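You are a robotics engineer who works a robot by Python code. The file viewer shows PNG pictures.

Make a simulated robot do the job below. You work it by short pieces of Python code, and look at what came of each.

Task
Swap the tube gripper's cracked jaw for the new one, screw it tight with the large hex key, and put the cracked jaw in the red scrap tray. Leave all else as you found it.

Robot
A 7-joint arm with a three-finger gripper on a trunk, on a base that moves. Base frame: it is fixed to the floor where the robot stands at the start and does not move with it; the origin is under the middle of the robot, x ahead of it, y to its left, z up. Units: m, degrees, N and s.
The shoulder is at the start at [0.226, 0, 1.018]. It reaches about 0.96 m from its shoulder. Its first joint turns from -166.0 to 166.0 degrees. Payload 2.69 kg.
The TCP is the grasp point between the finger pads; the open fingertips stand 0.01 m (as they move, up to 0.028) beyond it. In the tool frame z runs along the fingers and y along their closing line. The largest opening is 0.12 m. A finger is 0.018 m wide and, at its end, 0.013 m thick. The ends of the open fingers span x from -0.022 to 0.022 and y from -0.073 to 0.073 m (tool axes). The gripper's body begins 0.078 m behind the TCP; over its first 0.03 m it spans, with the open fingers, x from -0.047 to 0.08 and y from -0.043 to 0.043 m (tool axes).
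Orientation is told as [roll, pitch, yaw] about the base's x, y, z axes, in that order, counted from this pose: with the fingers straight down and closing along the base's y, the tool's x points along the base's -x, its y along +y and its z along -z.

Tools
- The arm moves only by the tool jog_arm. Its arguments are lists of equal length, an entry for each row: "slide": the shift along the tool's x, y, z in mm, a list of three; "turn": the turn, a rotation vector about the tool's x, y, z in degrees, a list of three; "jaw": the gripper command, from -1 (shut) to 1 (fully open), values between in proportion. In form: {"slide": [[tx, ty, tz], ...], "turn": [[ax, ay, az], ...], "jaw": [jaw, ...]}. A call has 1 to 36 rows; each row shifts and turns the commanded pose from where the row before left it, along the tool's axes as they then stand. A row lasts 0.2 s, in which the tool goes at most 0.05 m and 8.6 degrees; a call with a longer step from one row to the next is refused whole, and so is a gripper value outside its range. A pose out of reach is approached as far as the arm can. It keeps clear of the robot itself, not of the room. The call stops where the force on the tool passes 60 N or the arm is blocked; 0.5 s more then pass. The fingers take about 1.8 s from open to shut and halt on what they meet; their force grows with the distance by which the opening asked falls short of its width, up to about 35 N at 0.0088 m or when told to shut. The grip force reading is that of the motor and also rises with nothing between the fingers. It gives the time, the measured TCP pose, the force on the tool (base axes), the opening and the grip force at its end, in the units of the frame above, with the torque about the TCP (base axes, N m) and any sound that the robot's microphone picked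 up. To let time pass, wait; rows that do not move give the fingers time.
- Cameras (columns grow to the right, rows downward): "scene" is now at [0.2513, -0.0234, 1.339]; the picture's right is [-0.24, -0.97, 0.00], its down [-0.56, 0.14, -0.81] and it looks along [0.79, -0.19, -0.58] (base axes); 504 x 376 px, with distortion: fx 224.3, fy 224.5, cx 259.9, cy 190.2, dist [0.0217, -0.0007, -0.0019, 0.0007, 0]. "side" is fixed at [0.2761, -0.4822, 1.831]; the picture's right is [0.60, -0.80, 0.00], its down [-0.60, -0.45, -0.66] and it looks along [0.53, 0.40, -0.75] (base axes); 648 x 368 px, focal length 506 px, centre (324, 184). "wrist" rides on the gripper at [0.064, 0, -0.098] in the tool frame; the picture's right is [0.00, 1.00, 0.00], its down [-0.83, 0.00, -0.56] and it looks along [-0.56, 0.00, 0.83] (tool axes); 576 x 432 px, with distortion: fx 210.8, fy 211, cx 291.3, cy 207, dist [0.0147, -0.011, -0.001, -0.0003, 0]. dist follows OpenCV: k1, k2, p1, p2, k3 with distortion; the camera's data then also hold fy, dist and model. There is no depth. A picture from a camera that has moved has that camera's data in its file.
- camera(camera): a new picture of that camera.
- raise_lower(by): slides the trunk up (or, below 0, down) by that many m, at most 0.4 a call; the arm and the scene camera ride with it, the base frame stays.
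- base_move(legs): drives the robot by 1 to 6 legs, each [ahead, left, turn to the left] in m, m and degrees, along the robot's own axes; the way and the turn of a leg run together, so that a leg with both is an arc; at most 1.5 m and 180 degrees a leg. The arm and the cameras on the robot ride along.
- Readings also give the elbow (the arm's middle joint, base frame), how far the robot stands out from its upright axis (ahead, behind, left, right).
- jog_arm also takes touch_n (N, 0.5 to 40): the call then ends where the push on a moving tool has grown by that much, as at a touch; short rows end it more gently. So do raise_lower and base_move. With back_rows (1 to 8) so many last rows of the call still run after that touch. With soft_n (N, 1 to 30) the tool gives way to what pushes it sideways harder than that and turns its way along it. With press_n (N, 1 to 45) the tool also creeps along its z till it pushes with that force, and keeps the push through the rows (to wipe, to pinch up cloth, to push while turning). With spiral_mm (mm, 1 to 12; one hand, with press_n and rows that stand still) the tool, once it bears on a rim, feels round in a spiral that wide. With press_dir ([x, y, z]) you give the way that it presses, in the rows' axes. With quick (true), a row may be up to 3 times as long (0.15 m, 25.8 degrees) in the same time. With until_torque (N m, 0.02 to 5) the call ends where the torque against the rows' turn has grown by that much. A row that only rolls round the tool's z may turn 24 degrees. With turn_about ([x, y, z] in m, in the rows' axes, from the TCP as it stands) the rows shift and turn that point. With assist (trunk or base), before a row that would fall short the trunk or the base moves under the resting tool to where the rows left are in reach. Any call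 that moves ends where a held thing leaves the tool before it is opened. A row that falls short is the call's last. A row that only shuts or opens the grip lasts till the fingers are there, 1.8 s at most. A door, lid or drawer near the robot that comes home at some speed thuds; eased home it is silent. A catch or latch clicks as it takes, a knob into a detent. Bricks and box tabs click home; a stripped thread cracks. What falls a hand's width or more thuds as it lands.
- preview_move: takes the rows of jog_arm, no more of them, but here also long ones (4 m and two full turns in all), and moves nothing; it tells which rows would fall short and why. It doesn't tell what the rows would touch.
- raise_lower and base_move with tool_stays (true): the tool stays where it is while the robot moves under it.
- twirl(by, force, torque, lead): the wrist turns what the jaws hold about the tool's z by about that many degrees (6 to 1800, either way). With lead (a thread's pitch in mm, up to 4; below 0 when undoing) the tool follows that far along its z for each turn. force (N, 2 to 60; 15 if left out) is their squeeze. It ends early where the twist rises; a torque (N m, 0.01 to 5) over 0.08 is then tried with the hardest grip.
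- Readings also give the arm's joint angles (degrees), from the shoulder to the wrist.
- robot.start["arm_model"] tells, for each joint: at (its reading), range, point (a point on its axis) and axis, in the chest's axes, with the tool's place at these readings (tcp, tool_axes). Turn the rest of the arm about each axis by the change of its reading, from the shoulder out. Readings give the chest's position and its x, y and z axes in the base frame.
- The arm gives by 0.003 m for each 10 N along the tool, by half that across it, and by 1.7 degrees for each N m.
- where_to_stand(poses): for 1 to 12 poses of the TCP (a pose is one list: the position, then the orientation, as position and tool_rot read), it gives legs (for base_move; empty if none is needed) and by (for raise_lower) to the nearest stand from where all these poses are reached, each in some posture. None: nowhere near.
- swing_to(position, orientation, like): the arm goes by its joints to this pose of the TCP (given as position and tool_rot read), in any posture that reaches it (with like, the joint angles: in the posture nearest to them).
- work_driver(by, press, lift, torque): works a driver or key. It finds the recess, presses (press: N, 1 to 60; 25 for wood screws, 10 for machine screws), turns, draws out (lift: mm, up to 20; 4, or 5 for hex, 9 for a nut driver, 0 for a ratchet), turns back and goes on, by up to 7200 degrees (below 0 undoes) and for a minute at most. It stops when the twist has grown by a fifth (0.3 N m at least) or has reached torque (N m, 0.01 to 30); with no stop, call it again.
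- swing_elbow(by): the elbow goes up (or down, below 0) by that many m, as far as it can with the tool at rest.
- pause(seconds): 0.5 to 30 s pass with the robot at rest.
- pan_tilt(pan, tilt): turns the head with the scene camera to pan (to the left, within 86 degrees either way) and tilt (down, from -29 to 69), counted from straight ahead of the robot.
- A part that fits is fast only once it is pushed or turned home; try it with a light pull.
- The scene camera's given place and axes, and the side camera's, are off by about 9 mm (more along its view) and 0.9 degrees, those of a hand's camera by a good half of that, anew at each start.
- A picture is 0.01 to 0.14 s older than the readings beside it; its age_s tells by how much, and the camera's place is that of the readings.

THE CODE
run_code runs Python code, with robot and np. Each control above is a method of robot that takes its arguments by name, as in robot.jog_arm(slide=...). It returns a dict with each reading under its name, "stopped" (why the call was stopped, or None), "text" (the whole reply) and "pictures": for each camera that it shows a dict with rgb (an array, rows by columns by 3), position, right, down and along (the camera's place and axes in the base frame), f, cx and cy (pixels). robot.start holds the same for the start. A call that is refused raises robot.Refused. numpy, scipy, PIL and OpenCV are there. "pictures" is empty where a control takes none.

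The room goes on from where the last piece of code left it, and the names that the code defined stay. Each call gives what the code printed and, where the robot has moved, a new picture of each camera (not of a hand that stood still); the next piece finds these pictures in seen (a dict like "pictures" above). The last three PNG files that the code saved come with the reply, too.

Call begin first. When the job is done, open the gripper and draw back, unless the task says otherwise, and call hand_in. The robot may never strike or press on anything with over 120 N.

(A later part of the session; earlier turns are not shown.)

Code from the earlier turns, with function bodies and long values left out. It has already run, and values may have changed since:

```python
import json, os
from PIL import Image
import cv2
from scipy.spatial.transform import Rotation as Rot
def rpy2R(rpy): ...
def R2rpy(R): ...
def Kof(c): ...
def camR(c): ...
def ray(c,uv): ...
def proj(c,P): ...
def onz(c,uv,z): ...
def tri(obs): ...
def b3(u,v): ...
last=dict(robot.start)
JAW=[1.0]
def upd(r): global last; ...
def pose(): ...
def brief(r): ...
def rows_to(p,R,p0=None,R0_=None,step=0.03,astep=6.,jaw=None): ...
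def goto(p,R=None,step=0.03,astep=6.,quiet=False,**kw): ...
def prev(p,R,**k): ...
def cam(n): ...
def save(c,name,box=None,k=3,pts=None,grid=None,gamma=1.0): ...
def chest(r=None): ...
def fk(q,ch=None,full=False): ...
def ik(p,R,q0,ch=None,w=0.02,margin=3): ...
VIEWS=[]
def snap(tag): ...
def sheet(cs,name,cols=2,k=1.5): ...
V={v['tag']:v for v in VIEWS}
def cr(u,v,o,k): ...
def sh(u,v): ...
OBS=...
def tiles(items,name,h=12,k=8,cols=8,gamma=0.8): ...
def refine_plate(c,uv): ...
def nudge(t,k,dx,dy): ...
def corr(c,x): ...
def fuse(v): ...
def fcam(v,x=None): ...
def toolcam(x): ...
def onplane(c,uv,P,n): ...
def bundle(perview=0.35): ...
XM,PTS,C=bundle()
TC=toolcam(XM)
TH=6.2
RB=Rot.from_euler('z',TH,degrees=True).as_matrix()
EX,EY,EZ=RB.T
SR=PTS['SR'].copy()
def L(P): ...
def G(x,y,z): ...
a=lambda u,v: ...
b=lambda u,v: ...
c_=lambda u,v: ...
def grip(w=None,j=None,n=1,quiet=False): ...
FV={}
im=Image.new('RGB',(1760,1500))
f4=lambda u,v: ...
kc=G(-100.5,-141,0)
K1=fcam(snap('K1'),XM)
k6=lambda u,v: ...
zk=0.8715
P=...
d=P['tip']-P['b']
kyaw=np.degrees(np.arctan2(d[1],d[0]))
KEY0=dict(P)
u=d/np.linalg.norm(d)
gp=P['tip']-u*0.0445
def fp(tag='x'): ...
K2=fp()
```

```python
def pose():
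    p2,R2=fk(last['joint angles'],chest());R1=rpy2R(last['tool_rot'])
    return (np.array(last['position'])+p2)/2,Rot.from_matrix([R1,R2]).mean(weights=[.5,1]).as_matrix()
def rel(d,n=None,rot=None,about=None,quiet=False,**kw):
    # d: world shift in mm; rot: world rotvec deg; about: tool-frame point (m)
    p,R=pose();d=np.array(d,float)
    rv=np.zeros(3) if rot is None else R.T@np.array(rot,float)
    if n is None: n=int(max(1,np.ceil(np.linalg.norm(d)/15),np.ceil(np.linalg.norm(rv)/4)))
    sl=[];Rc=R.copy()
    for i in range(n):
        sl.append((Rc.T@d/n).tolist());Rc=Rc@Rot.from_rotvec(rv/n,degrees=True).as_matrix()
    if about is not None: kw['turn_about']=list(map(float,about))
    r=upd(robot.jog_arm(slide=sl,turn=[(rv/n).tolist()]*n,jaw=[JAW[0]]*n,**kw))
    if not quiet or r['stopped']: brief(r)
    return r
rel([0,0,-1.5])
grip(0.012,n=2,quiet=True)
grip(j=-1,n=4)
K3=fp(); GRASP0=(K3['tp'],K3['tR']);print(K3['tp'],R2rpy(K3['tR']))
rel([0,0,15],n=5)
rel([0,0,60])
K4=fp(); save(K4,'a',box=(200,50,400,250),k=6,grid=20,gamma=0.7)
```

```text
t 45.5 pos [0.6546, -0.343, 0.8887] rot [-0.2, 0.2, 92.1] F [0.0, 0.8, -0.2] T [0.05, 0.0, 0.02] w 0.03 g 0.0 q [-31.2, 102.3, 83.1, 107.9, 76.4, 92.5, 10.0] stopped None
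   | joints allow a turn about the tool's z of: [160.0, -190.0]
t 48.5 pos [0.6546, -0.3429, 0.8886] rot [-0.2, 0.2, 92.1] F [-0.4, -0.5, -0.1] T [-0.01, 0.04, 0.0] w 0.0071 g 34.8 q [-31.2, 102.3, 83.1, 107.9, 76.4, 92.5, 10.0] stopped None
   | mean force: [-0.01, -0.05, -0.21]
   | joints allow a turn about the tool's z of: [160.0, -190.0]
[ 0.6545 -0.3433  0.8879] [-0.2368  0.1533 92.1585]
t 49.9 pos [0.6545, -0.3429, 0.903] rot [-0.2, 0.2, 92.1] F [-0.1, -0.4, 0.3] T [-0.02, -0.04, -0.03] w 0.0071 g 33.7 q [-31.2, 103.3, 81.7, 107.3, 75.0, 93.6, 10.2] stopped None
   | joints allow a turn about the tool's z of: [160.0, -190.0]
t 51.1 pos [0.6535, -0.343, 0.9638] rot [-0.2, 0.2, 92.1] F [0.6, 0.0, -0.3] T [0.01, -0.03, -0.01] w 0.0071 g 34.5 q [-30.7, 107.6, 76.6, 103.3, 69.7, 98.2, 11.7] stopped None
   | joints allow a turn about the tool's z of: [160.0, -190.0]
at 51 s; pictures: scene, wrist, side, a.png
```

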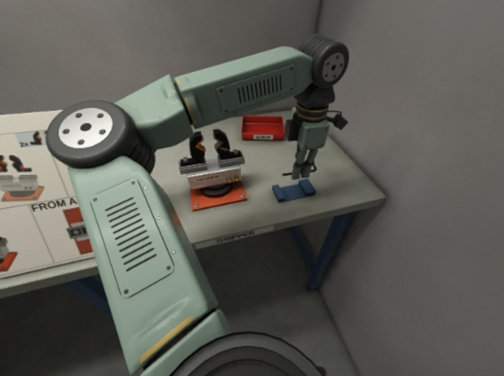

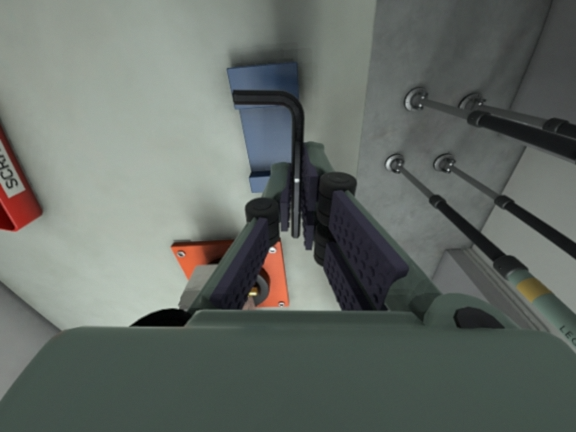

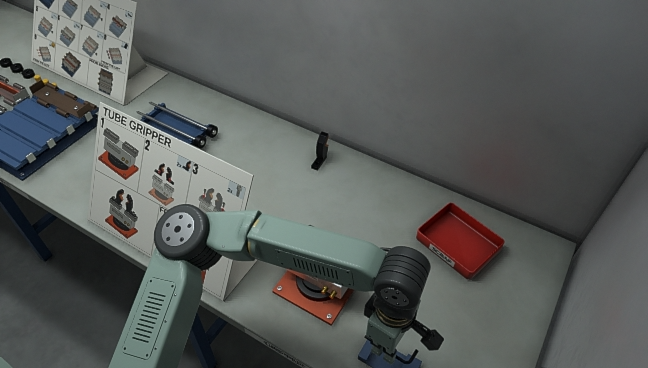

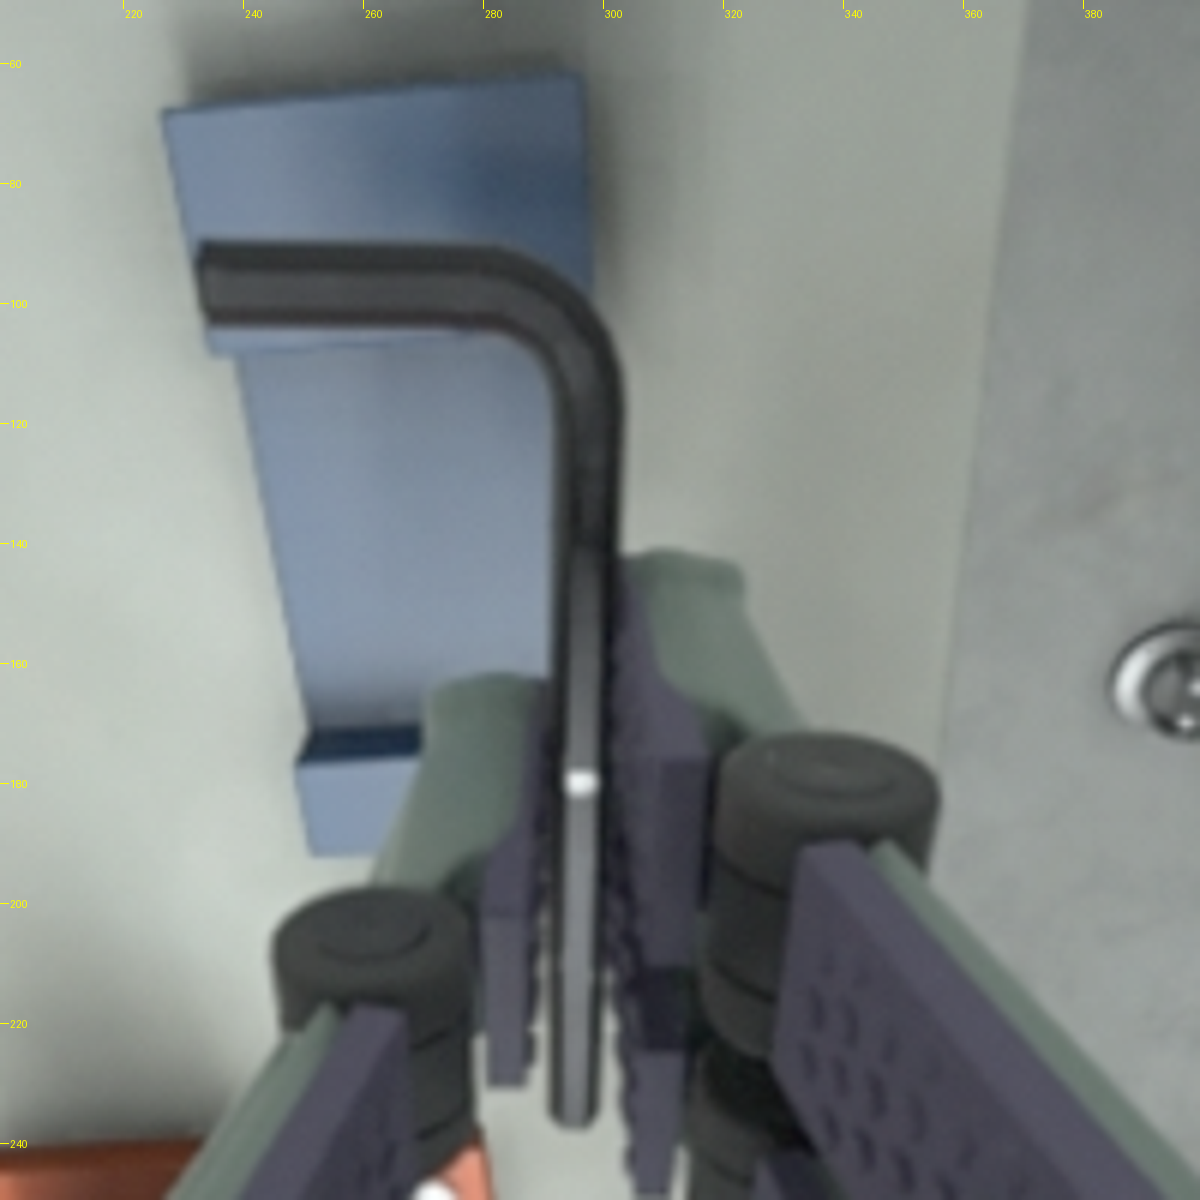

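```python
k6=lambda u,v:cr(u,v,(200,50),6)
zk=0.0162
KT={n:onplane(TC,k6(*uv),[0,0,zk],[0,0,1]) for n,uv in dict(tip=(573,1118),b=(588,420),s0=(470,285),stip=(202,283)).items()}
for n in KT: print(n,(KT[n]*1000).round(1))
def rect(c,P,half=10,res=0.05,ex=None,ey=None):
    ex=EX if ex is None else ex; ey=EY if ey is None else ey
    n=int(2*half/res);g=(np.arange(n)-(n-1)/2)*res/1000
    # picture: up = +ex, left = +ey
    Pts=P[None,None]+(-g)[:,None,None]*ex+(-g)[None,:,None]*ey
    uv=proj(c,Pts.reshape(-1,3)).reshape(n,n,2).astype(np.float32)
    return cv2.remap(c['rgb'],uv[...,0],uv[...,1],cv2.INTER_LANCZOS4)
ims=[rect(C[t],SR) for t in ['W2','W3','W5','W6','W7','W8','W9']]
ims.append(np.mean(ims,axis=0).astype(np.uint8))
Image.fromarray(np.vstack([np.hstack(ims[:4]),np.hstack(ims[4:])])).save('a.png')
```

```text
tip [-45.6  -0.1  16.2]
b [36.1  0.2 16.2]
s0 [46.6 -9.9 16.2]
stip [ 46.6 -32.3  16.2]
at 51 s; pictures: a.png
```

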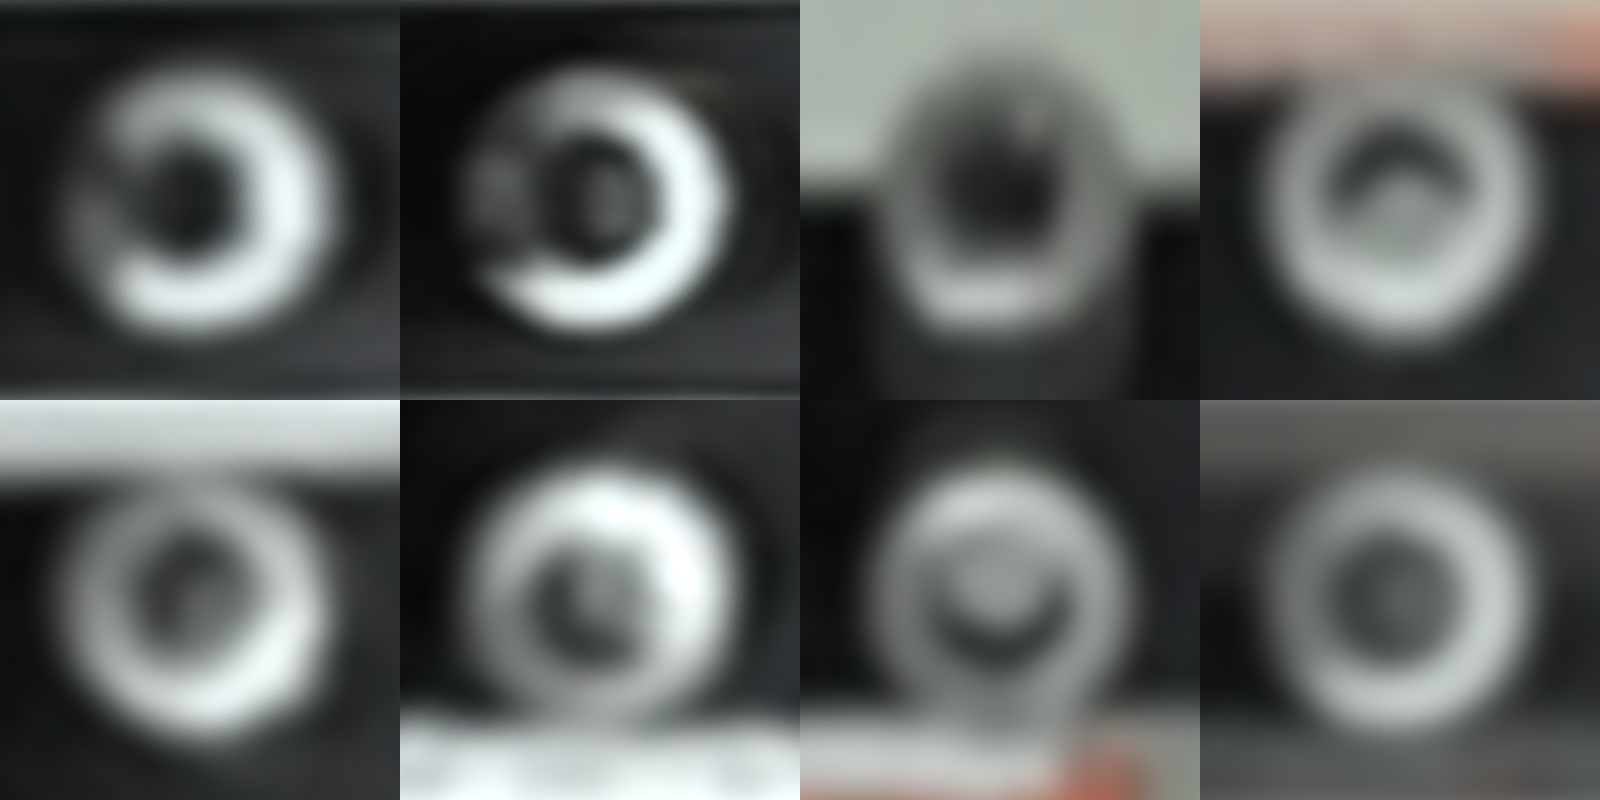

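```python
goto(G(0,-130,40),[0,0,50],quiet=True)
goto(G(50,-100,20),[0,0,TH],quiet=True)
goto(G(50,-70,5),[0,0,TH],quiet=True)
r=goto(G(50,-37,5),[0,0,TH],step=0.005,touch_n=4)
H1=fp()
rel(RB@[8,-2,3],quiet=True);H2=fp()
rel(RB@[-14,0,0],quiet=True);H3=fp()
ims=[rect(c,SR) for c in (H1,H2,H3)]
ims.append(np.mean(ims,axis=0).astype(np.uint8))
Image.fromarray(np.hstack(ims)).save('a.png')
uv=proj(H3,SR)[0];save(H3,'b',box=(uv[0]-50,uv[1]-40,uv[0]+50,uv[1]+40),k=10,grid=10,pts=[uv])
```

```text
t 57.8 pos [0.7935, -0.2232, 0.9757] rot [0.0, 0.0, 6.2] F [0.0, -0.2, -0.5] T [-0.05, -0.02, -0.01] w 0.0071 g 34.7 q [-33.3, 105.5, 79.1, 77.8, 76.7, 103.5, 126.2] stopped None
   | joints allow a turn about the tool's z of: [40.0, -300.0]
at 59 s; pictures: scene, wrist, side, a.png, b.png
```

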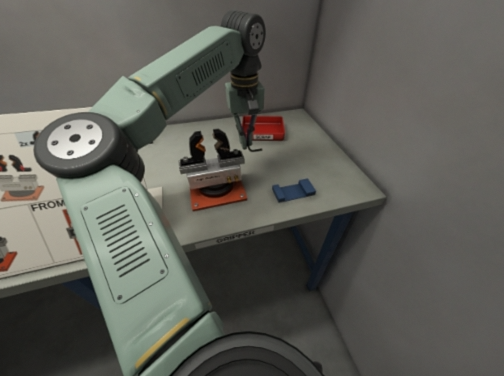

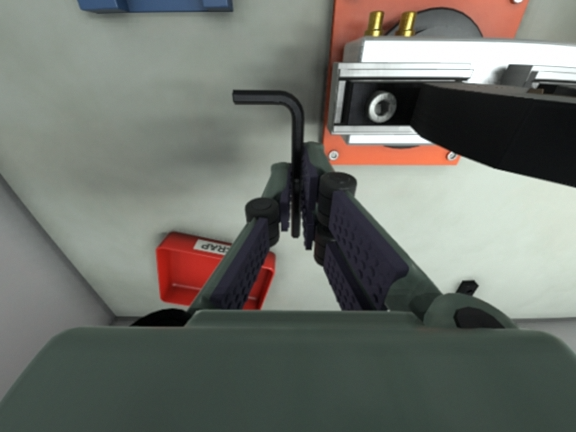

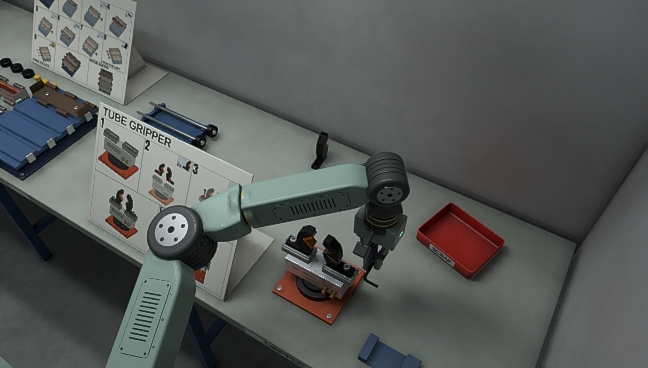

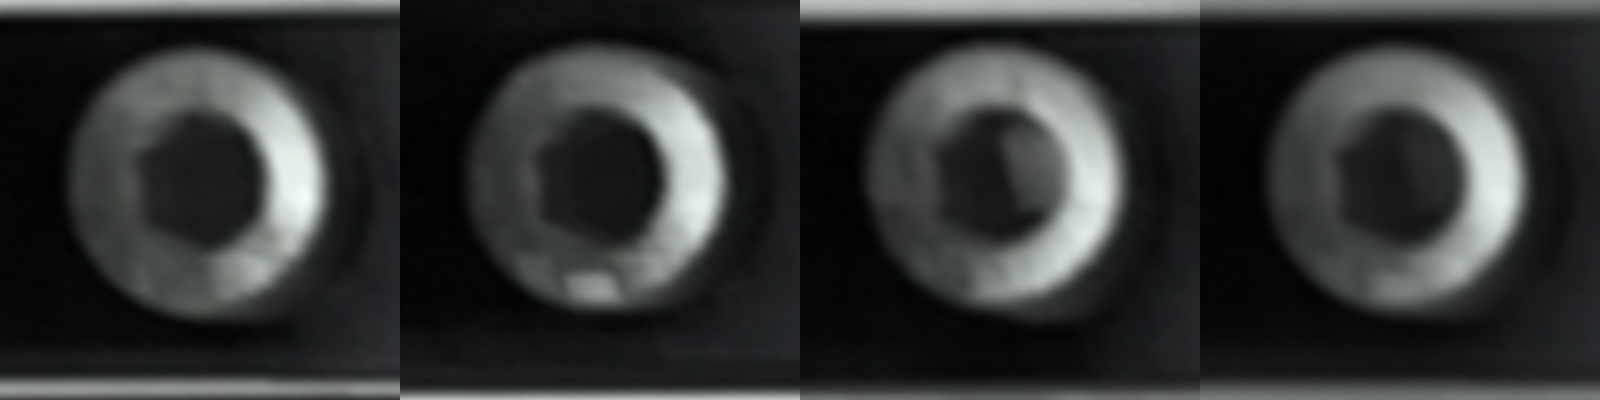

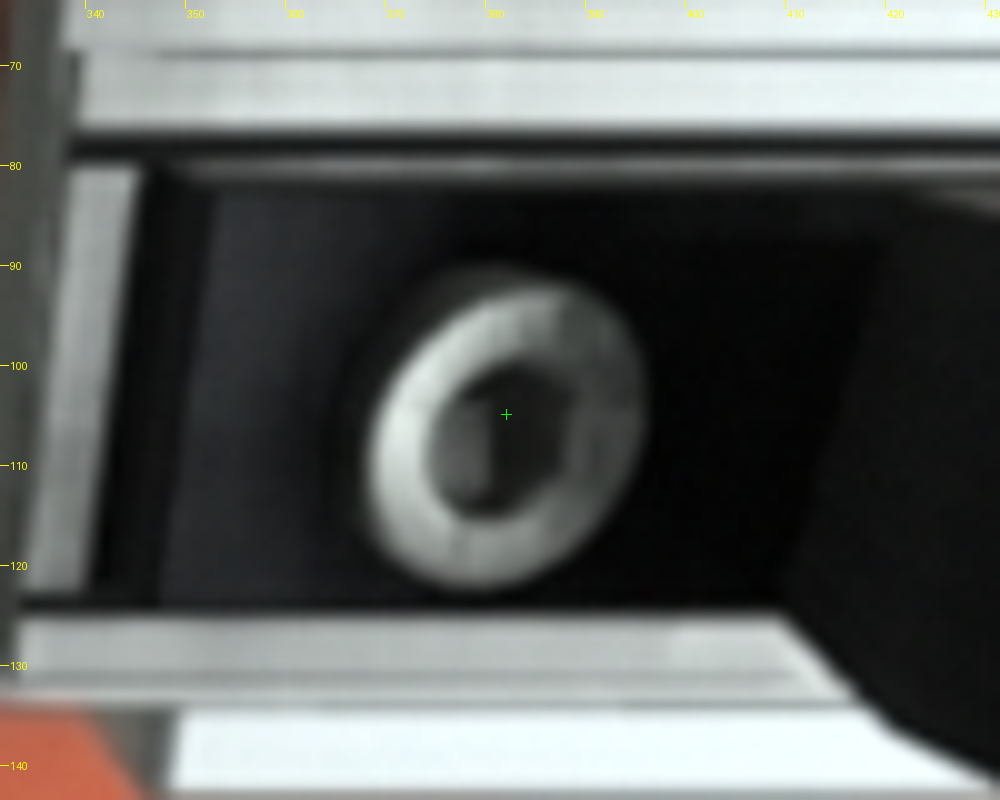

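```python
for t,c,uv in [('H1',H1,(199,181)),('H2',H2,(198,178)),('H3',H3,(196,176))]:
    Pp=SR+(-(uv[1]-199.5)*0.05*EX-(uv[0]-199.5)*0.05*EY)/1000
    V[t]=fcam(c);OBS[t]=dict(SR=tuple(proj(c,Pp)[0]))
    for k in 'CD':
        u=proj(c,PTS[k])[0];OBS[t][k]=refine_plate(c,u)
    print(t,OBS[t],proj(c,[PTS['C'],PTS['D']]))
del OBS['H1']['D'],OBS['H2']['D'],OBS['H3']['D']
XM2,PTS2,C2=bundle();print(L(PTS2['SR']),L(PTS2['SL']),toolcam(XM2)['position'],TC['position'])
def Rlever(a):
    # a: local direction (deg) of the long arm from the screw to the hand
    x=-RB@np.array([np.cos(np.radians(a)),np.sin(np.radians(a)),0]);y=np.array([0,0,1.]);return np.array([x,y,np.cross(x,y)]).T
STIP=np.array([0.0466,-0.0323,0.0162])
q=np.array(last['joint angles'])
for seed in ([-70,100,70,130,90,60,170],[-70,100,70,130,90,60,-170],[-70,100,70,130,-90,-60,0]):
  q=np.array(seed,float)
  for a in (-115,-85,-55,-25):
    R=Rlever(a);p=SR-R@STIP
    q,e1,e2=ik(p,R,q);print(a,R2rpy(R).round(1),p,q.round(0),round(e1,1),round(e2,1),fk(q,full=True)[2][3])
```

```text
H1 {'SR': (np.float64(382.89570626408545), np.float64(94.9759172682731)), 'C': (np.float64(332.3724840255591), np.float64(150.75121139510117)), 'D': (np.float64(454.43028636759584), np.float64(150.92326328397212))} [[332.6824 150.2011]
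 [454.8429 150.3993]]
H2 {'SR': (np.float64(391.41833418648787), np.float64(72.9480703788702)), 'C': (np.float64(335.64703165568204), np.float64(142.1471564809267)), 'D': (np.float64(458.79778814935065), np.float64(142.1717989042208))} [[335.7292 141.2626]
 [458.9847 141.4538]]
H3 {'SR': (np.float64(381.9016142335427), np.float64(107.64089279649785)), 'C': (np.float64(332.9572174307762), np.float64(155.0922889241943)), 'D': array([452.647, 154.495])} [[333.1207 154.2551]
 [452.647  154.495 ]]
fing [ 0.8   1.04  1.05  1.16  0.22  0.3  -1.    0.09 -0.46  0.36 -0.2  -0.17] 8.764580427342626
mount [-2.0134  3.8788 -0.6067 -0.1439 -0.2892 -0.0326] sd [0.256  0.5948 0.7966 0.0875 0.0762 0.0942] cost 79.29563059663403
[ 0.9 -0.1 -1.5] [  2.  129.2  -2.4] [ 0.0609 -0.0028 -0.1016] [ 0.06   -0.0025 -0.1026]
-115 [  90.     0.  -108.8] [ 0.7096 -0.23    1.003 ] [-74. 111.  86. 144. 161.  48. 169.] 22.8 12.4 [0.355  0.1607 1.1472]
-85 [ 90.    0.  -78.8] [ 0.7331 -0.24    1.003 ] [-39. 121. 105. 141. 161. 103. 146.] 0.2 0.2 [0.4904 0.0213 1.1937]
-55 [ 90.    0.  -48.8] [ 0.7585 -0.2369  1.003 ] [-26. 121. 107. 122. 139. 112. 144.] 15.6 10.0 [ 0.5236 -0.044   1.1926]
-25 [ 90.    0.  -18.8] [ 0.7789 -0.2215  1.003 ] [  7. 121. 144.  79. 103. 112. 138.] 63.2 6.0 [ 0.5442 -0.2137  1.1772]
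-115 [  90.     0.  -108.8] [ 0.7096 -0.23    1.003 ] [ -72.   48.   78.  144.  161.   51. -127.] 21.9 4.5 [0.3446 0.0961 0.78  ]
-85 [ 90.    0.  -78.8] [ 0.7331 -0.24    1.003 ] [ -47.   88.   78.  141.  161.  104. -169.] 14.5 14.5 [0.4985 0.0872 1.0082]
-55 [ 90.    0.  -48.8] [ 0.7585 -0.2369  1.003 ] [ -39.   92.   82.  128.  161.  112. -169.] 30.4 26.3 [0.5264 0.0501 1.0355]
-25 [ 90.    0.  -18.8] [ 0.7789 -0.2215  1.003 ] [ -36.   97.   87.  115.  161.  112. -169.] 61.5 43.9 [0.5359 0.0308 1.0613]
-115 [  90.     0.  -108.8] [ 0.7096 -0.23    1.003 ] [-73.  56.  82. 144. -15. -49.  43.] 21.8 4.4 [0.3453 0.1279 0.819 ]
-85 [ 90.    0.  -78.8] [ 0.7331 -0.24    1.003 ] [ -42.   55.   79.  141.   23. -100.   33.] 0.0 0.0 [0.4729 0.0231 0.8168]
-55 [ 90.    0.  -48.8] [ 0.7585 -0.2369  1.003 ] [ -13.   46.   58.  118.   56. -112.   46.] 0.0 0.0 [ 0.4982 -0.1197  0.7796]
-25 [ 90.    0.  -18.8] [ 0.7789 -0.2215  1.003 ] [  14.   47.   25.   90.   86. -112.   45.] 0.0 0.0 [ 0.4976 -0.2342  0.7919]
at 59 s; pictures: none, as the robot has not moved
```

```python
def Rvert(a):
    # key's long arm vertical (tool x up); tool z heading a (local)
    z=RB@np.array([np.cos(np.radians(a)),np.sin(np.radians(a)),0]);x=np.array([0,0,1.]);return np.array([x,np.cross(z,x),z]).T
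LTIP=np.array([-0.0456,0,0.0162])
poses=[('lev%d'%a,SR-Rlever(a)@STIP,Rlever(a)) for a in (-115,-85,-55,-25,5)]+[('vert%d'%a,SR-Rvert(a)@LTIP,Rvert(a)) for a in (60,90,120)]+[('top',SR+[0,0,.105],rpy2R([0,0,-90])),('topL',PTS['SL']+[0,0,.105],rpy2R([0,0,-90])),('holder',GRASP0[0],GRASP0[1])]
for bx,by in [(0,-0.15),(-0.03,-0.05),(-0.05,-0.1),(0.0,0.0)]:
    ch=(np.array([0.125+bx,by,1.019]),np.eye(3));print('base',bx,by)
    for seed in ([60,100,-75,110,-90,60,0],):
        q=np.array(seed,float)
        for n,p,R in poses:
            best=None
            for s in (q,np.array(seed,float),np.r_[seed[:4],0,60,0],np.r_[seed[:4],90,-60,0],np.r_[seed[:4],-90,90,120],np.r_[seed[:4],90,60,0]):
                qq,e1,e2=ik(p,R,s,ch)
                if e1<1 and e2<.5 and fk(qq,ch,full=True)[2][3][2]>0.98: best=qq;break
            if best is None: print('  ',n,'fail');continue
            q=best;print('  ',n,q.round(0),fk(q,ch,full=True)[2][3].round(2))
```

```text
base 0 -0.15
   lev-115 fail
   lev-85 [  94.  108. -100.  141.  156.   38.   34.] [ 0.23 -0.5   1.12]
   lev-55 [  86.  121. -114.  118.   74.   39.  119.] [ 0.28 -0.46  1.19]
   lev-25 [  66.  119. -127.   89.   47.   71.  146.] [ 0.38 -0.43  1.17]
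   lev5 [  45.  108. -131.   55.   35.  104.  159.] [ 0.49 -0.38  1.11]
   vert60 [ 86.  93. -93. 105.   5.  47. -95.] [ 0.29 -0.51  1.04]
   vert90 [ 65.  92. -94.  75.   3.  87. -93.] [ 0.41 -0.46  1.03]
   vert120 fail
   top [ 52. 121. -80.  81. -60. 104. -54.] [ 0.44 -0.37  1.21]
   topL [ 38. 121. -79.  83. -60. 103. -39.] [ 0.49 -0.31  1.21]
   holder [ 79. 121. -97. 108. -62.  75. 110.] [ 0.32 -0.45  1.2 ]
base -0.03 -0.05
   lev-115 fail
   lev-85 [100. 102. -99. 126. 141.  20.  45.] [ 0.17 -0.4   1.09]
   lev-55 [  81.  121. -123.  100.   63.   51.  135.] [ 0.27 -0.36  1.19]
   lev-25 [  61.  112. -132.   66.   43.   85.  155.] [ 0.38 -0.34  1.13]
   lev5 fail
   vert60 [ 82.  94. -95.  85.   6.  64. -95.] [ 0.28 -0.4   1.04]
   vert90 [ 57.  92. -95.  44.   5. 108. -93.] [ 0.42 -0.33  1.03]
   vert120 fail
   top [ 54. 121. -86.  69. -62. 104. -70.] [ 0.4  -0.28  1.21]
   topL [ 46. 121. -82.  77. -61. 104. -53.] [ 0.43 -0.25  1.21]
   holder [  77.  121. -106.   91.  -58.   75.   94.] [ 0.3  -0.35  1.2 ]
base -0.05 -0.1
   lev-115 fail
   lev-85 [  92.  105. -100.  128.  151.   29.   39.] [ 0.2  -0.45  1.11]
   lev-55 [  78.  121. -121.  104.   69.   46.  129.] [ 0.27 -0.4   1.19]
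   lev-25 [  58.  114. -132.   70.   46.   80.  153.] [ 0.38 -0.37  1.14]
   lev5 fail
   vert60 [ 79.  94. -94.  89.   7.  57. -95.] [ 0.28 -0.45  1.04]
   vert90 [ 55.  92. -95.  49.   5. 102. -93.] [ 0.41 -0.37  1.03]
   vert120 fail
   top [ 47. 121. -87.  66. -62. 104. -67.] [ 0.41 -0.3   1.21]
   topL [ 37. 121. -84.  72. -62. 104. -51.] [ 0.44 -0.26  1.21]
   holder [  72.  121. -105.   93.  -59.   75.  100.] [ 0.3  -0.39  1.2 ]
base 0.0 0.0
   lev-115 fail
   lev-85 [ 108.   86.  -90.  124. -161.    5.  -23.] [ 0.15 -0.35  0.99]
   lev-55 [  95.   98. -100.   97. -161.  -42.  -16.] [ 0.23 -0.36  1.06]
   lev-25 [  72.  100. -109.   62. -161.  -85.  -12.] [ 0.37 -0.33  1.07]
   lev5 fail
   vert60 [  78.  116. -126.   82. -140.  -81.   63.] [ 0.32 -0.32  1.16]
   vert90 fail
   vert120 fail
   top [ 60. 113. -73.  73. -72. 112. -71.] [ 0.42 -0.27  1.17]
   topL [ 54. 115. -72.  84. -66. 109. -52.] [ 0.44 -0.24  1.18]
   holder [  82.  121. -107.   90.  -58.   75.   87.] [ 0.3  -0.31  1.2 ]
at 59 s; pictures: none, as the robot has not moved
```

```python
rel(RB@[0,-50,0],quiet=True)
r=goto([0.85,-0.35,1.02],[0,0,60]);print(r['elbow'])
q0=np.array(last['joint angles'])
p=np.array([0.868,-0.355,1.02])
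qa,e1,e2=ik(p,[0,0,60],q0);print(qa.round(0),e1,e2)
qb,e1,e2=ik(p,[0,0,60],[35,112,-85,30,-80,108,120]);print(qb.round(0),e1,e2)
for t in np.linspace(0,1,7):
    pp,RR,pts=fk(qa+(qb-qa)*t,full=True);print(pp,R2rpy(RR).round(0),pts[3])
```

```text
t 62.5 pos [0.849, -0.3479, 1.02] rot [-0.4, 0.1, 60.1] F [0.6, 0.1, 0.6] T [0.01, -0.03, 0.0] w 0.0071 g 34.8 q [-5.7, 110.7, 87.4, 43.7, 77.1, 106.2, 79.6] stopped None
   | joints allow a turn about the tool's z of: [90.0, -250.0]
[0.5638, -0.1507, 1.1441]
[  2. 110.  90.  29.  80. 108.  87.] 0.009514810581002984 0.0041210776666065945
[ 33. 110. -88.  29. -82. 108. 118.] 0.0015750156026600173 0.0006861350942346578
[ 0.868 -0.355  1.02 ] [-0. -0. 60.] [ 0.5625 -0.1986  1.1409]
[ 0.7189 -0.534   1.1865] [-30.  42.  15.] [ 0.5517 -0.2234  1.1566]
[ 0.5837 -0.4841  1.4103] [-93.  35. -63.] [ 0.5425 -0.2392  1.1681]
[ 0.5801 -0.2658  1.5133] [-113.  -11. -103.] [ 0.5372 -0.2504  1.1722]
[ 0.7106 -0.0898  1.4116] [ -96.  -59. -150.] [ 0.5353 -0.2625  1.1676]
[ 0.8499 -0.1258  1.188 ] [ -6. -50.  96.] [ 0.5341 -0.2804  1.1553]
[ 0.868 -0.355  1.02 ] [-0. -0. 60.] [ 0.5291 -0.3064  1.1385]
at 62 s; pictures: scene, wrist, side
```

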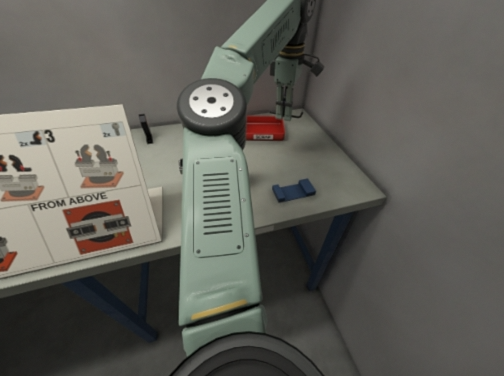

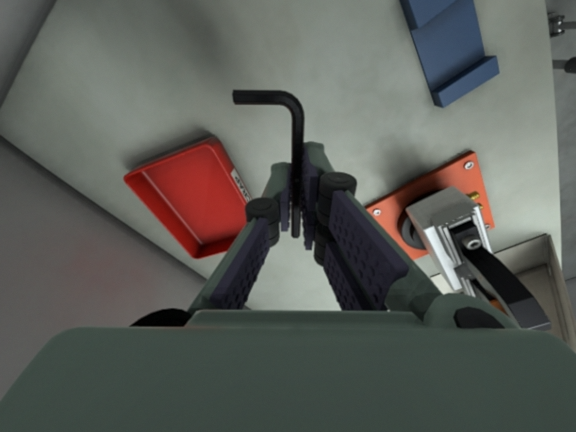

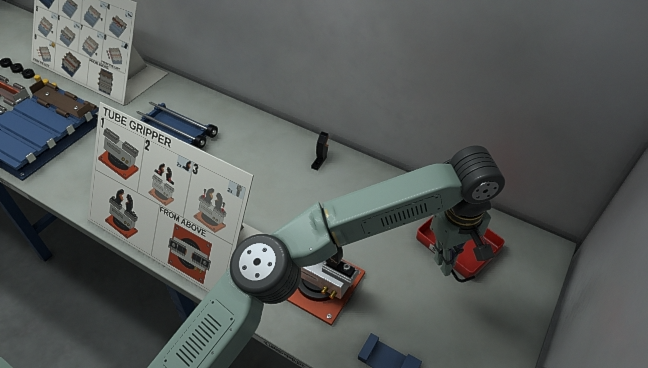

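```python
def clear(q,ch=None):
    p,R,pts=fk(q,ch,full=True)
    sph=[(p+R@np.array(o),r) for o,r in [((0,0,.01),.035),((.047,-.016,.016),.025),((-.04,0,.016),.01),((0,0,-.11),.075),((.07,0,-.11),.035),((0,0,-.235),.075)]]+[(pts[3],.075),((pts[3]+pts[5])/2,.055)]
    m={}
    for c,r in sph:
        l=L(c)/1000
        for n,d in [('wallR',l[1]+.39-r),('wallB',.39-l[0]-r),('low',(c[2]-r-(1.04 if (abs(l[0])<.05+r and -.03-r<l[1]<.16+r) else .89)) if l[0]>-.19-r else 1),('card',(c[2]-r-1.12) if (l[1]>.21-r and l[0]>-.15-r and l[0]<.05+r) else 1),('head',np.linalg.norm(c-np.array([.2,-.15,1.34]))-.15-r)]:
            m[n]=min(m.get(n,9),round(float(d),3))
    return p,m,pts
q0=np.array(last['joint angles'])
Rl=Rlever(-55);pl=SR-Rl@STIP+RB@np.array([-.03,-.03,.10])
qT,e1,e2=ik(pl,Rl,[86,121,-114,118,74,39,119]);print(qT.round(0),e1,e2,pl)
WAY=[q0,np.array([-8,116,70,45,77,75,85.]),np.array([0,118,30,55,77,45,90.]),np.array([15,118,-20,70,77,35,100.]),np.array([45,118,-65,90,77,35,110.]),qT]
for a,b in zip(WAY[:-1],WAY[1:]):
    for t in (0.33,0.67,1):
        p,m,pts=clear(a+(b-a)*t);print(p.round(2),pts[3].round(2),m)
    print()
```

```text
[100. 121. -96. 117.  55.  34. 147.] 0.0060903086533875325 0.005857821518537059 [ 0.7319 -0.2699  1.103 ]
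[ 0.87 -0.39  1.07] [ 0.56 -0.15  1.16] {'wallR': 0.103, 'wallB': 0.221, 'low': 0.133, 'card': 1.0, 'head': 0.177}
[ 0.89 -0.43  1.14] [ 0.55 -0.14  1.17] {'wallR': 0.062, 'wallB': 0.223, 'low': 0.16, 'card': 1.0, 'head': 0.166}
[ 0.9  -0.46  1.22] [ 0.55 -0.14  1.18] {'wallR': 0.034, 'wallB': 0.217, 'low': 0.186, 'card': 1.0, 'head': 0.154}

[ 0.83 -0.53  1.34] [ 0.54 -0.15  1.2 ] {'wallR': -0.023, 'wallB': 0.283, 'low': 0.23, 'card': 1.0, 'head': 0.145}
[ 0.75 -0.56  1.48] [ 0.54 -0.16  1.2 ] {'wallR': -0.025, 'wallB': 0.367, 'low': 0.239, 'card': 1.0, 'head': 0.137}
[ 0.66 -0.53  1.61] [ 0.53 -0.17  1.21] {'wallR': 0.022, 'wallB': 0.437, 'low': 0.247, 'card': 1.0, 'head': 0.129}

[ 0.55 -0.44  1.71] [ 0.53 -0.19  1.22] {'wallR': 0.116, 'wallB': 0.489, 'low': 0.251, 'card': 1.0, 'head': 0.126}
[ 0.47 -0.31  1.77] [ 0.52 -0.2   1.22] {'wallR': 0.264, 'wallB': 0.511, 'low': 0.251, 'card': 1.0, 'head': 0.125}
[ 0.46 -0.15  1.77] [ 0.52 -0.22  1.21] {'wallR': 0.312, 'wallB': 0.5, 'low': 0.249, 'card': 1.0, 'head': 0.127}

[ 0.48 -0.03  1.73] [ 0.51 -0.26  1.21] {'wallR': 0.271, 'wallB': 0.473, 'low': 0.246, 'card': 0.319, 'head': 0.129}
[0.56 0.06 1.64] [ 0.49 -0.31  1.21] {'wallR': 0.228, 'wallB': 0.423, 'low': 0.24, 'card': 0.246, 'head': 0.133}
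[0.67 0.08 1.51] [ 0.47 -0.35  1.2 ] {'wallR': 0.188, 'wallB': 0.364, 'low': 0.235, 'card': 0.241, 'head': 0.138}

[0.74 0.   1.38] [ 0.4  -0.41  1.2 ] {'wallR': 0.132, 'wallB': 0.324, 'low': 0.155, 'card': 0.211, 'head': 0.132}
[ 0.77 -0.13  1.24] [ 0.31 -0.45  1.2 ] {'wallR': 0.102, 'wallB': 0.304, 'low': 0.097, 'card': 1.0, 'head': 0.126}
[ 0.73 -0.27  1.1 ] [ 0.21 -0.46  1.2 ] {'wallR': 0.103, 'wallB': 0.36, 'low': 0.022, 'card': 1.0, 'head': 0.118}
at 62 s; pictures: none, as the robot has not moved
```

```python
pl=SR-Rl@STIP+RB@np.array([-.03,-.05,.13])
qT,e1,e2=ik(pl,Rl,[86,115,-100,118,74,39,119],margin=6);print(qT.round(0),e1,e2,pl)
WAY=[q0,np.array([-22,118,80,48,77,80,85.]),np.array([-22,118,55,50,77,55,85.]),np.array([-12,118,25,55,77,40,90.]),np.array([15,118,-20,70,70,35,100.]),np.array([50,118,-60,90,60,35,120.]),qT]
ok=True
for a,b in zip(WAY[:-1],WAY[1:]):
    for t in (0.33,0.67,1):
        p,m,pts=clear(a+(b-a)*t);print(p.round(2),pts[3].round(2),m); ok&=min(m.values())>0.04
print(ok)
def swingq(q):
    p,R=fk(q);r=upd(robot.swing_to(position=p.tolist(),orientation=R2rpy(R).tolist(),like=list(map(float,q))));brief(r);return r
if ok:
    for q in WAY[1:4]:
        r=swingq(q)
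        if r['stopped'] or np.abs(np.array(r['joint angles'])-q).max()>20: break
```

```text
[101. 118. -90. 113.  43.  34. 160.] 0.007622572602916745 0.008743915029501717 [ 0.734  -0.2898  1.133 ]
[ 0.89 -0.33  1.06] [ 0.56 -0.12  1.16] {'wallR': 0.162, 'wallB': 0.203, 'low': 0.123, 'card': 1.0, 'head': 0.175}
[ 0.92 -0.3   1.11] [ 0.55 -0.09  1.18] {'wallR': 0.187, 'wallB': 0.185, 'low': 0.154, 'card': 1.0, 'head': 0.162}
[ 0.94 -0.27  1.16] [ 0.53 -0.07  1.19] {'wallR': 0.214, 'wallB': 0.157, 'low': 0.177, 'card': -0.004, 'head': 0.148}
[ 0.94 -0.31  1.23] [ 0.53 -0.06  1.2 ] {'wallR': 0.17, 'wallB': 0.158, 'low': 0.196, 'card': 0.0, 'head': 0.144}
[ 0.93 -0.35  1.32] [ 0.53 -0.06  1.2 ] {'wallR': 0.142, 'wallB': 0.17, 'low': 0.215, 'card': 0.004, 'head': 0.14}
[ 0.91 -0.36  1.41] [ 0.52 -0.06  1.2 ] {'wallR': 0.135, 'wallB': 0.192, 'low': 0.233, 'card': 0.008, 'head': 0.137}
[ 0.85 -0.4   1.5 ] [ 0.52 -0.08  1.21] {'wallR': 0.112, 'wallB': 0.255, 'low': 0.242, 'card': 0.012, 'head': 0.133}
[ 0.78 -0.41  1.58] [ 0.53 -0.09  1.21] {'wallR': 0.12, 'wallB': 0.326, 'low': 0.246, 'card': 1.0, 'head': 0.13}
[ 0.71 -0.39  1.66] [ 0.53 -0.1   1.21] {'wallR': 0.151, 'wallB': 0.392, 'low': 0.248, 'card': 1.0, 'head': 0.128}
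[ 0.57 -0.36  1.73] [ 0.53 -0.14  1.22] {'wallR': 0.197, 'wallB': 0.473, 'low': 0.251, 'card': 1.0, 'head': 0.126}
[ 0.48 -0.26  1.77] [ 0.53 -0.18  1.22] {'wallR': 0.307, 'wallB': 0.504, 'low': 0.251, 'card': 1.0, 'head': 0.125}
[ 0.45 -0.14  1.77] [ 0.52 -0.22  1.21] {'wallR': 0.312, 'wallB': 0.501, 'low': 0.249, 'card': 1.0, 'head': 0.127}
[ 0.46 -0.03  1.72] [ 0.51 -0.27  1.21] {'wallR': 0.262, 'wallB': 0.48, 'low': 0.246, 'card': 0.433, 'head': 0.129}
[0.54 0.04 1.64] [ 0.48 -0.32  1.21] {'wallR': 0.213, 'wallB': 0.437, 'low': 0.341, 'card': 0.357, 'head': 0.131}
[0.64 0.06 1.52] [ 0.45 -0.37  1.2 ] {'wallR': 0.17, 'wallB': 0.392, 'low': 0.262, 'card': 0.253, 'head': 0.134}
[ 0.72 -0.02  1.4 ] [ 0.38 -0.43  1.2 ] {'wallR': 0.121, 'wallB': 0.347, 'low': 0.184, 'card': 0.221, 'head': 0.134}
[ 0.76 -0.15  1.26] [ 0.29 -0.46  1.19] {'wallR': 0.095, 'wallB': 0.317, 'low': 0.125, 'card': 1.0, 'head': 0.132}
[ 0.73 -0.29  1.13] [ 0.2  -0.47  1.18] {'wallR': 0.083, 'wallB': 0.36, 'low': 0.052, 'card': 1.0, 'head': 0.13}
False
at 62 s; pictures: none, as the robot has not moved
```

```python
for q in WAY[1:]:
    r=swingq(q)
    if r['stopped'] or np.abs(np.array(r['joint angles'])-q).max()>20: break
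print(r['elbow'],r['chest position'])
c=fp();save(c,'a',box=(200,50,400,250),k=6,grid=20,gamma=0.7,pts=proj(TC,[STIP,LTIP]))
```

```text
t 63.7 pos [0.9426, -0.2699, 1.1617] rot [-35.5, 0.2, 63.3] F [-0.5, -0.4, -1.4] T [0.0, -0.03, -0.01] w 0.0071 g 34.5 q [-22.0, 117.1, 78.4, 48.7, 79.0, 80.4, 84.4] stopped None
t 65.1 pos [0.9085, -0.3631, 1.4123] rot [-78.9, 12.6, 45.6] F [0.6, -1.1, -0.7] T [0.0, 0.0, 0.0] w 0.0071 g 34.6 q [-22.1, 118.6, 56.1, 49.4, 75.4, 54.7, 85.5] stopped None
t 66.6 pos [0.7065, -0.3923, 1.6617] rot [-119.2, 8.9, 13.7] F [-1.0, 0.3, 0.4] T [0.01, -0.02, 0.02] w 0.0071 g 35.0 q [-12.6, 119.0, 26.3, 53.6, 74.0, 39.6, 91.5] stopped None
t 68.5 pos [0.4464, -0.1359, 1.7701] rot [-161.6, -17.7, -31.6] F [-0.1, -0.5, 0.1] T [0.0, 0.02, -0.01] w 0.0071 g 34.7 q [15.5, 117.7, -20.3, 70.7, 71.3, 35.1, 99.2] stopped None
t 70.4 pos [0.6396, 0.06, 1.5199] rot [141.5, -39.6, -34.1] F [0.0, 0.2, 0.1] T [-0.02, 0.0, 0.0] w 0.0071 g 34.9 q [49.4, 117.4, -59.6, 89.7, 58.2, 34.6, 121.2] stopped None
Traceback (most recent call last):
  File "code26", line 3, in <module>
    r=swingq(q)
  File "code25", line 11, in swingq
    p,R=fk(q);r=upd(robot.swing_to(position=p.tolist(),orientation=R2rpy(R).tolist(),like=list(map(float,q))));brief(r);return r
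                    ~~~~~~~~~~~~~~^^^^^^^^^^^^^^^^^^^^^^^^^^^^^^^^^^^^^^^^^^^^^^^^^^^^^^^^^^^^^^^^^^^^^^^^^^^
Refused: it found no way there; nothing moved
at 70 s; pictures: scene, wrist, side
```

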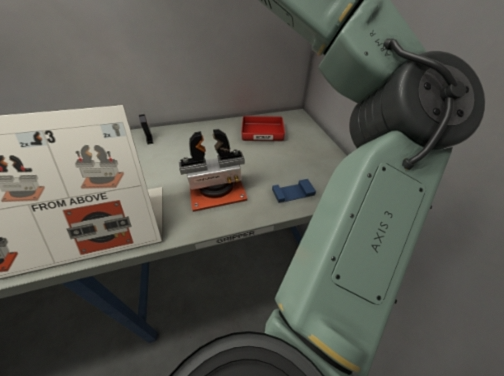

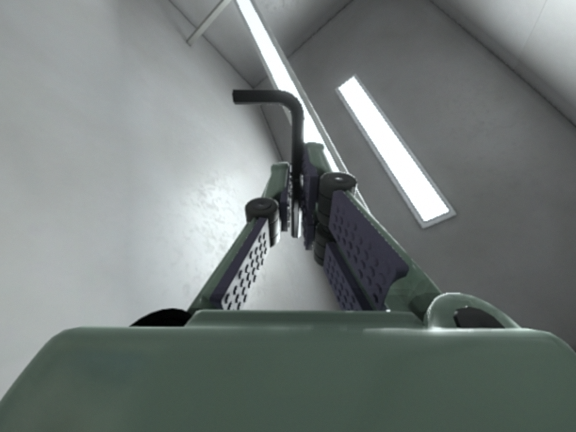

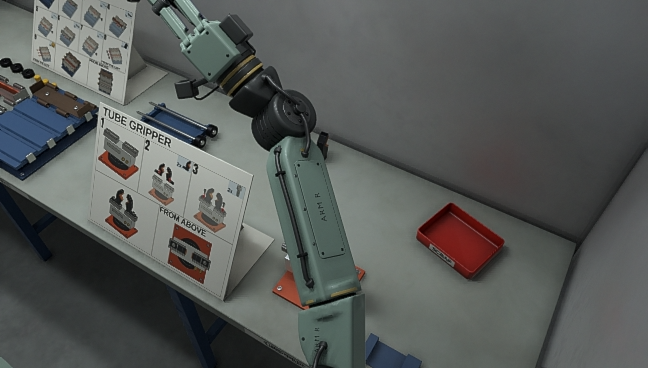

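```python
pl=SR-Rl@STIP+RB@np.array([.02,-.07,.11])
qT,e1,e2=ik(pl,Rl,[80,115,-105,110,74,39,119],margin=6);print(qT.round(0),e1,e2,pl)
q0=np.array(last['joint angles'])
for t in (.25,.5,.75,1): 
    p,m,pts=clear(q0+(qT-q0)*t);print(p.round(2),pts[3].round(2),m)
for t in (.5,1):
    try: swingq(q0+(qT-q0)*t)
    except robot.Refused as e: print(t,e);break
print(last['elbow'],last['chest position'])
```

```text
[ 91. 118. -98. 104.  45.  36. 157.] 0.006687561334962623 0.007506135451854217 [ 0.7859 -0.3043  1.113 ]
[0.72 0.01 1.43] [ 0.41 -0.41  1.2 ] {'wallR': 0.137, 'wallB': 0.34, 'low': 0.201, 'card': 0.251, 'head': 0.137}
[ 0.78 -0.08  1.32] [ 0.37 -0.44  1.19] {'wallR': 0.112, 'wallB': 0.291, 'low': 0.135, 'card': 1.0, 'head': 0.138}
[ 0.8  -0.19  1.22] [ 0.31 -0.46  1.19] {'wallR': 0.095, 'wallB': 0.277, 'low': 0.086, 'card': 1.0, 'head': 0.138}
[ 0.79 -0.3   1.11] [ 0.25 -0.47  1.18] {'wallR': 0.063, 'wallB': 0.31, 'low': 0.148, 'card': 1.0, 'head': 0.137}
t 71.8 pos [0.7809, -0.079, 1.3227] rot [110.0, -24.7, -33.5] F [0.2, -0.1, -0.1] T [-0.02, 0.01, -0.01] w 0.0071 g 34.2 q [70.2, 117.1, -78.5, 96.5, 50.0, 35.1, 140.1] stopped None
1 it found no way there; nothing moved
[0.3651, -0.4365, 1.1868] [0.1274, -0.1505, 1.0181]
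at 72 s; pictures: scene, wrist, side
```

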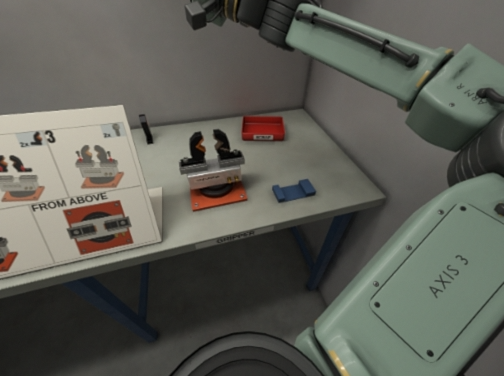

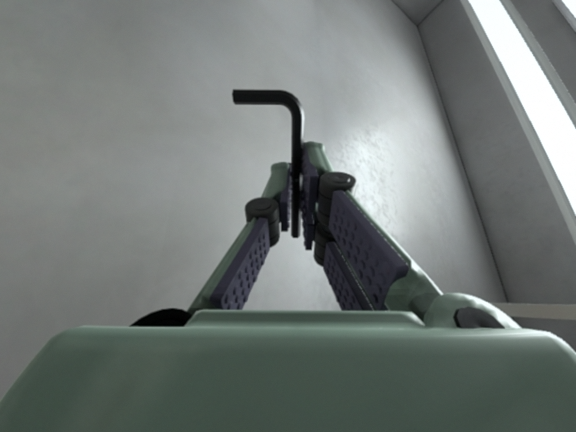

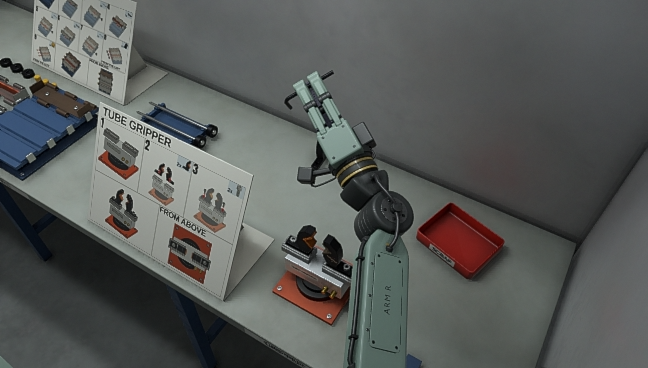

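```python
prev(pl,Rl)
prev(SR-Rl@STIP+[0,0,.03],Rl)
w=robot.where_to_stand(poses=[list(SR-Rlever(a)@STIP)+list(R2rpy(Rlever(a))) for a in (-55,-25,5)]+[list(SR-Rvert(90)@LTIP)+list(R2rpy(Rvert(90)))]);print(w['text'])
# wall position from the wrist pictures
print(L(onz(C['W1'],(5,42),0.851)),L(onz(C['W1'],(98,220),0.851)),L(onz(C['W1'],(575,59),0.851)))
```

```text
every row is in reach
every row is in reach
solution.py:74: UserWarning: Gimbal lock detected. Setting third angle to zero since it is not possible to uniquely determine all angles.
legs: [[0.075, -0.075, 0.0]]
by: 0.0
[-166.  -395.8 -119.7] [  34.  -401.5 -119.7] [-170.4  119.8 -119.7]
at 72 s; pictures: scene, wrist, side
```

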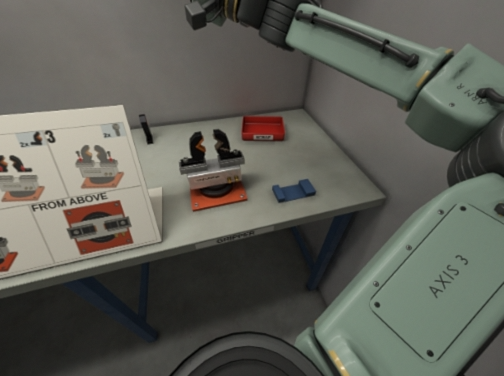

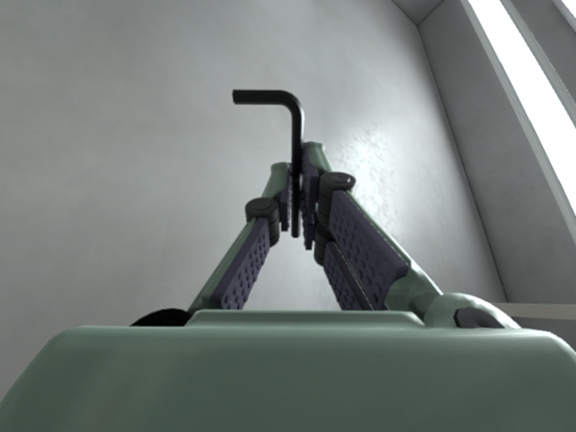

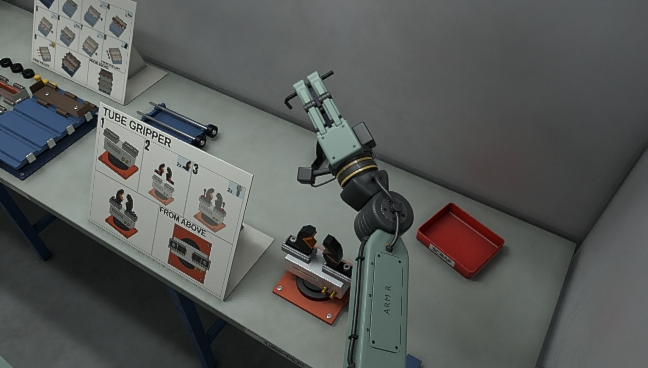

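```python
p0,Rc=pose()
Rm=Rc@Rot.from_rotvec(Rot.from_matrix(Rc.T@Rl).as_rotvec()*.5).as_matrix()
r=goto((p0+pl)/2,Rm,step=0.02,astep=4);print(r['elbow'],L(r['elbow']))
r=goto(pl,Rl,step=0.02,astep=4);print(r['elbow'],L(r['elbow']))
```

```text
t 73.9 pos [0.7836, -0.1909, 1.2191] rot [100.7, -11.8, -40.2] F [-0.7, 0.4, -0.5] T [-0.03, 0.03, 0.03] w 0.0071 g 34.9 q [84.1, 112.4, -83.7, 104.4, 43.0, 32.0, 151.1] stopped None
   | joints allow a turn about the tool's z of: [0.0, -360.0]
[0.2976, -0.476, 1.1612] [-470.5 -235.4  190.5]
t 76.3 pos [0.7838, -0.3026, 1.1124] rot [90.2, 0.0, -48.9] F [0.0, -0.3, 0.6] T [-0.01, -0.02, -0.02] w 0.0003 g 26.9 q [92.1, 112.2, -93.6, 104.3, 35.1, 32.3, 163.4] stopped stopped in row 8: the held thing left the tool; the commanded pose is now the measured one
   | joints allow a turn about the tool's z of: [0.0, -360.0]
   | heard: thud, thud, thud
   | stopped in row 8: the held thing left the tool; the commanded pose is now the measured one
[0.2475, -0.4823, 1.1554] [-521.  -236.3  184.7]
at 77 s; pictures: scene, wrist, side
```

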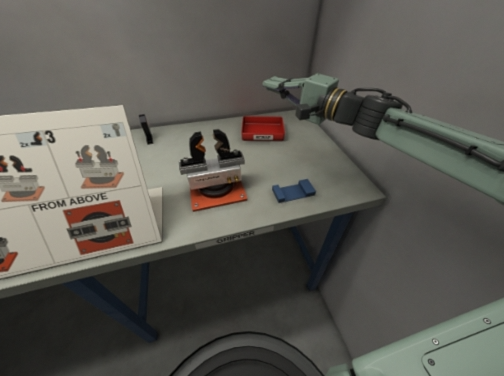

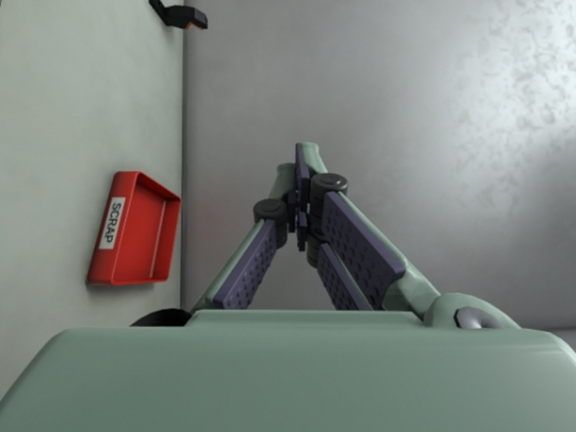

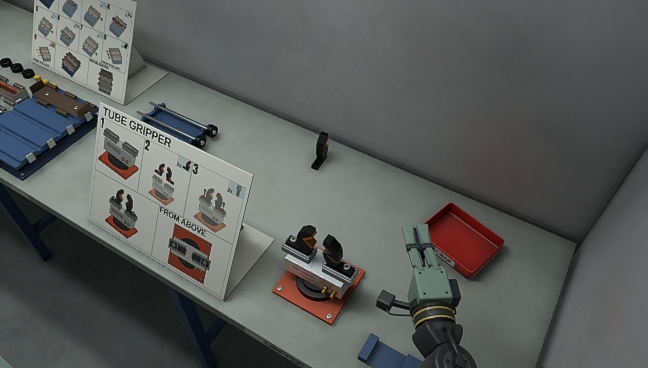

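```python
save(seen['side'],'a',box=(250,120,648,368),k=4,grid=20,gamma=0.8)
save(seen['scene'],'b',box=(120,90,480,376),k=4,grid=20,gamma=0.6)
print(sorted(os.listdir('pics'))[-12:])
```

```text
['091_scene.json', '091_scene.png', '091_side.json', '091_side.png', '091_wrist.json', '091_wrist.png', '094_scene.json', '094_scene.png', '094_side.json', '094_side.png', '094_wrist.json', '094_wrist.png']
at 77 s; pictures: a.png, b.png
```

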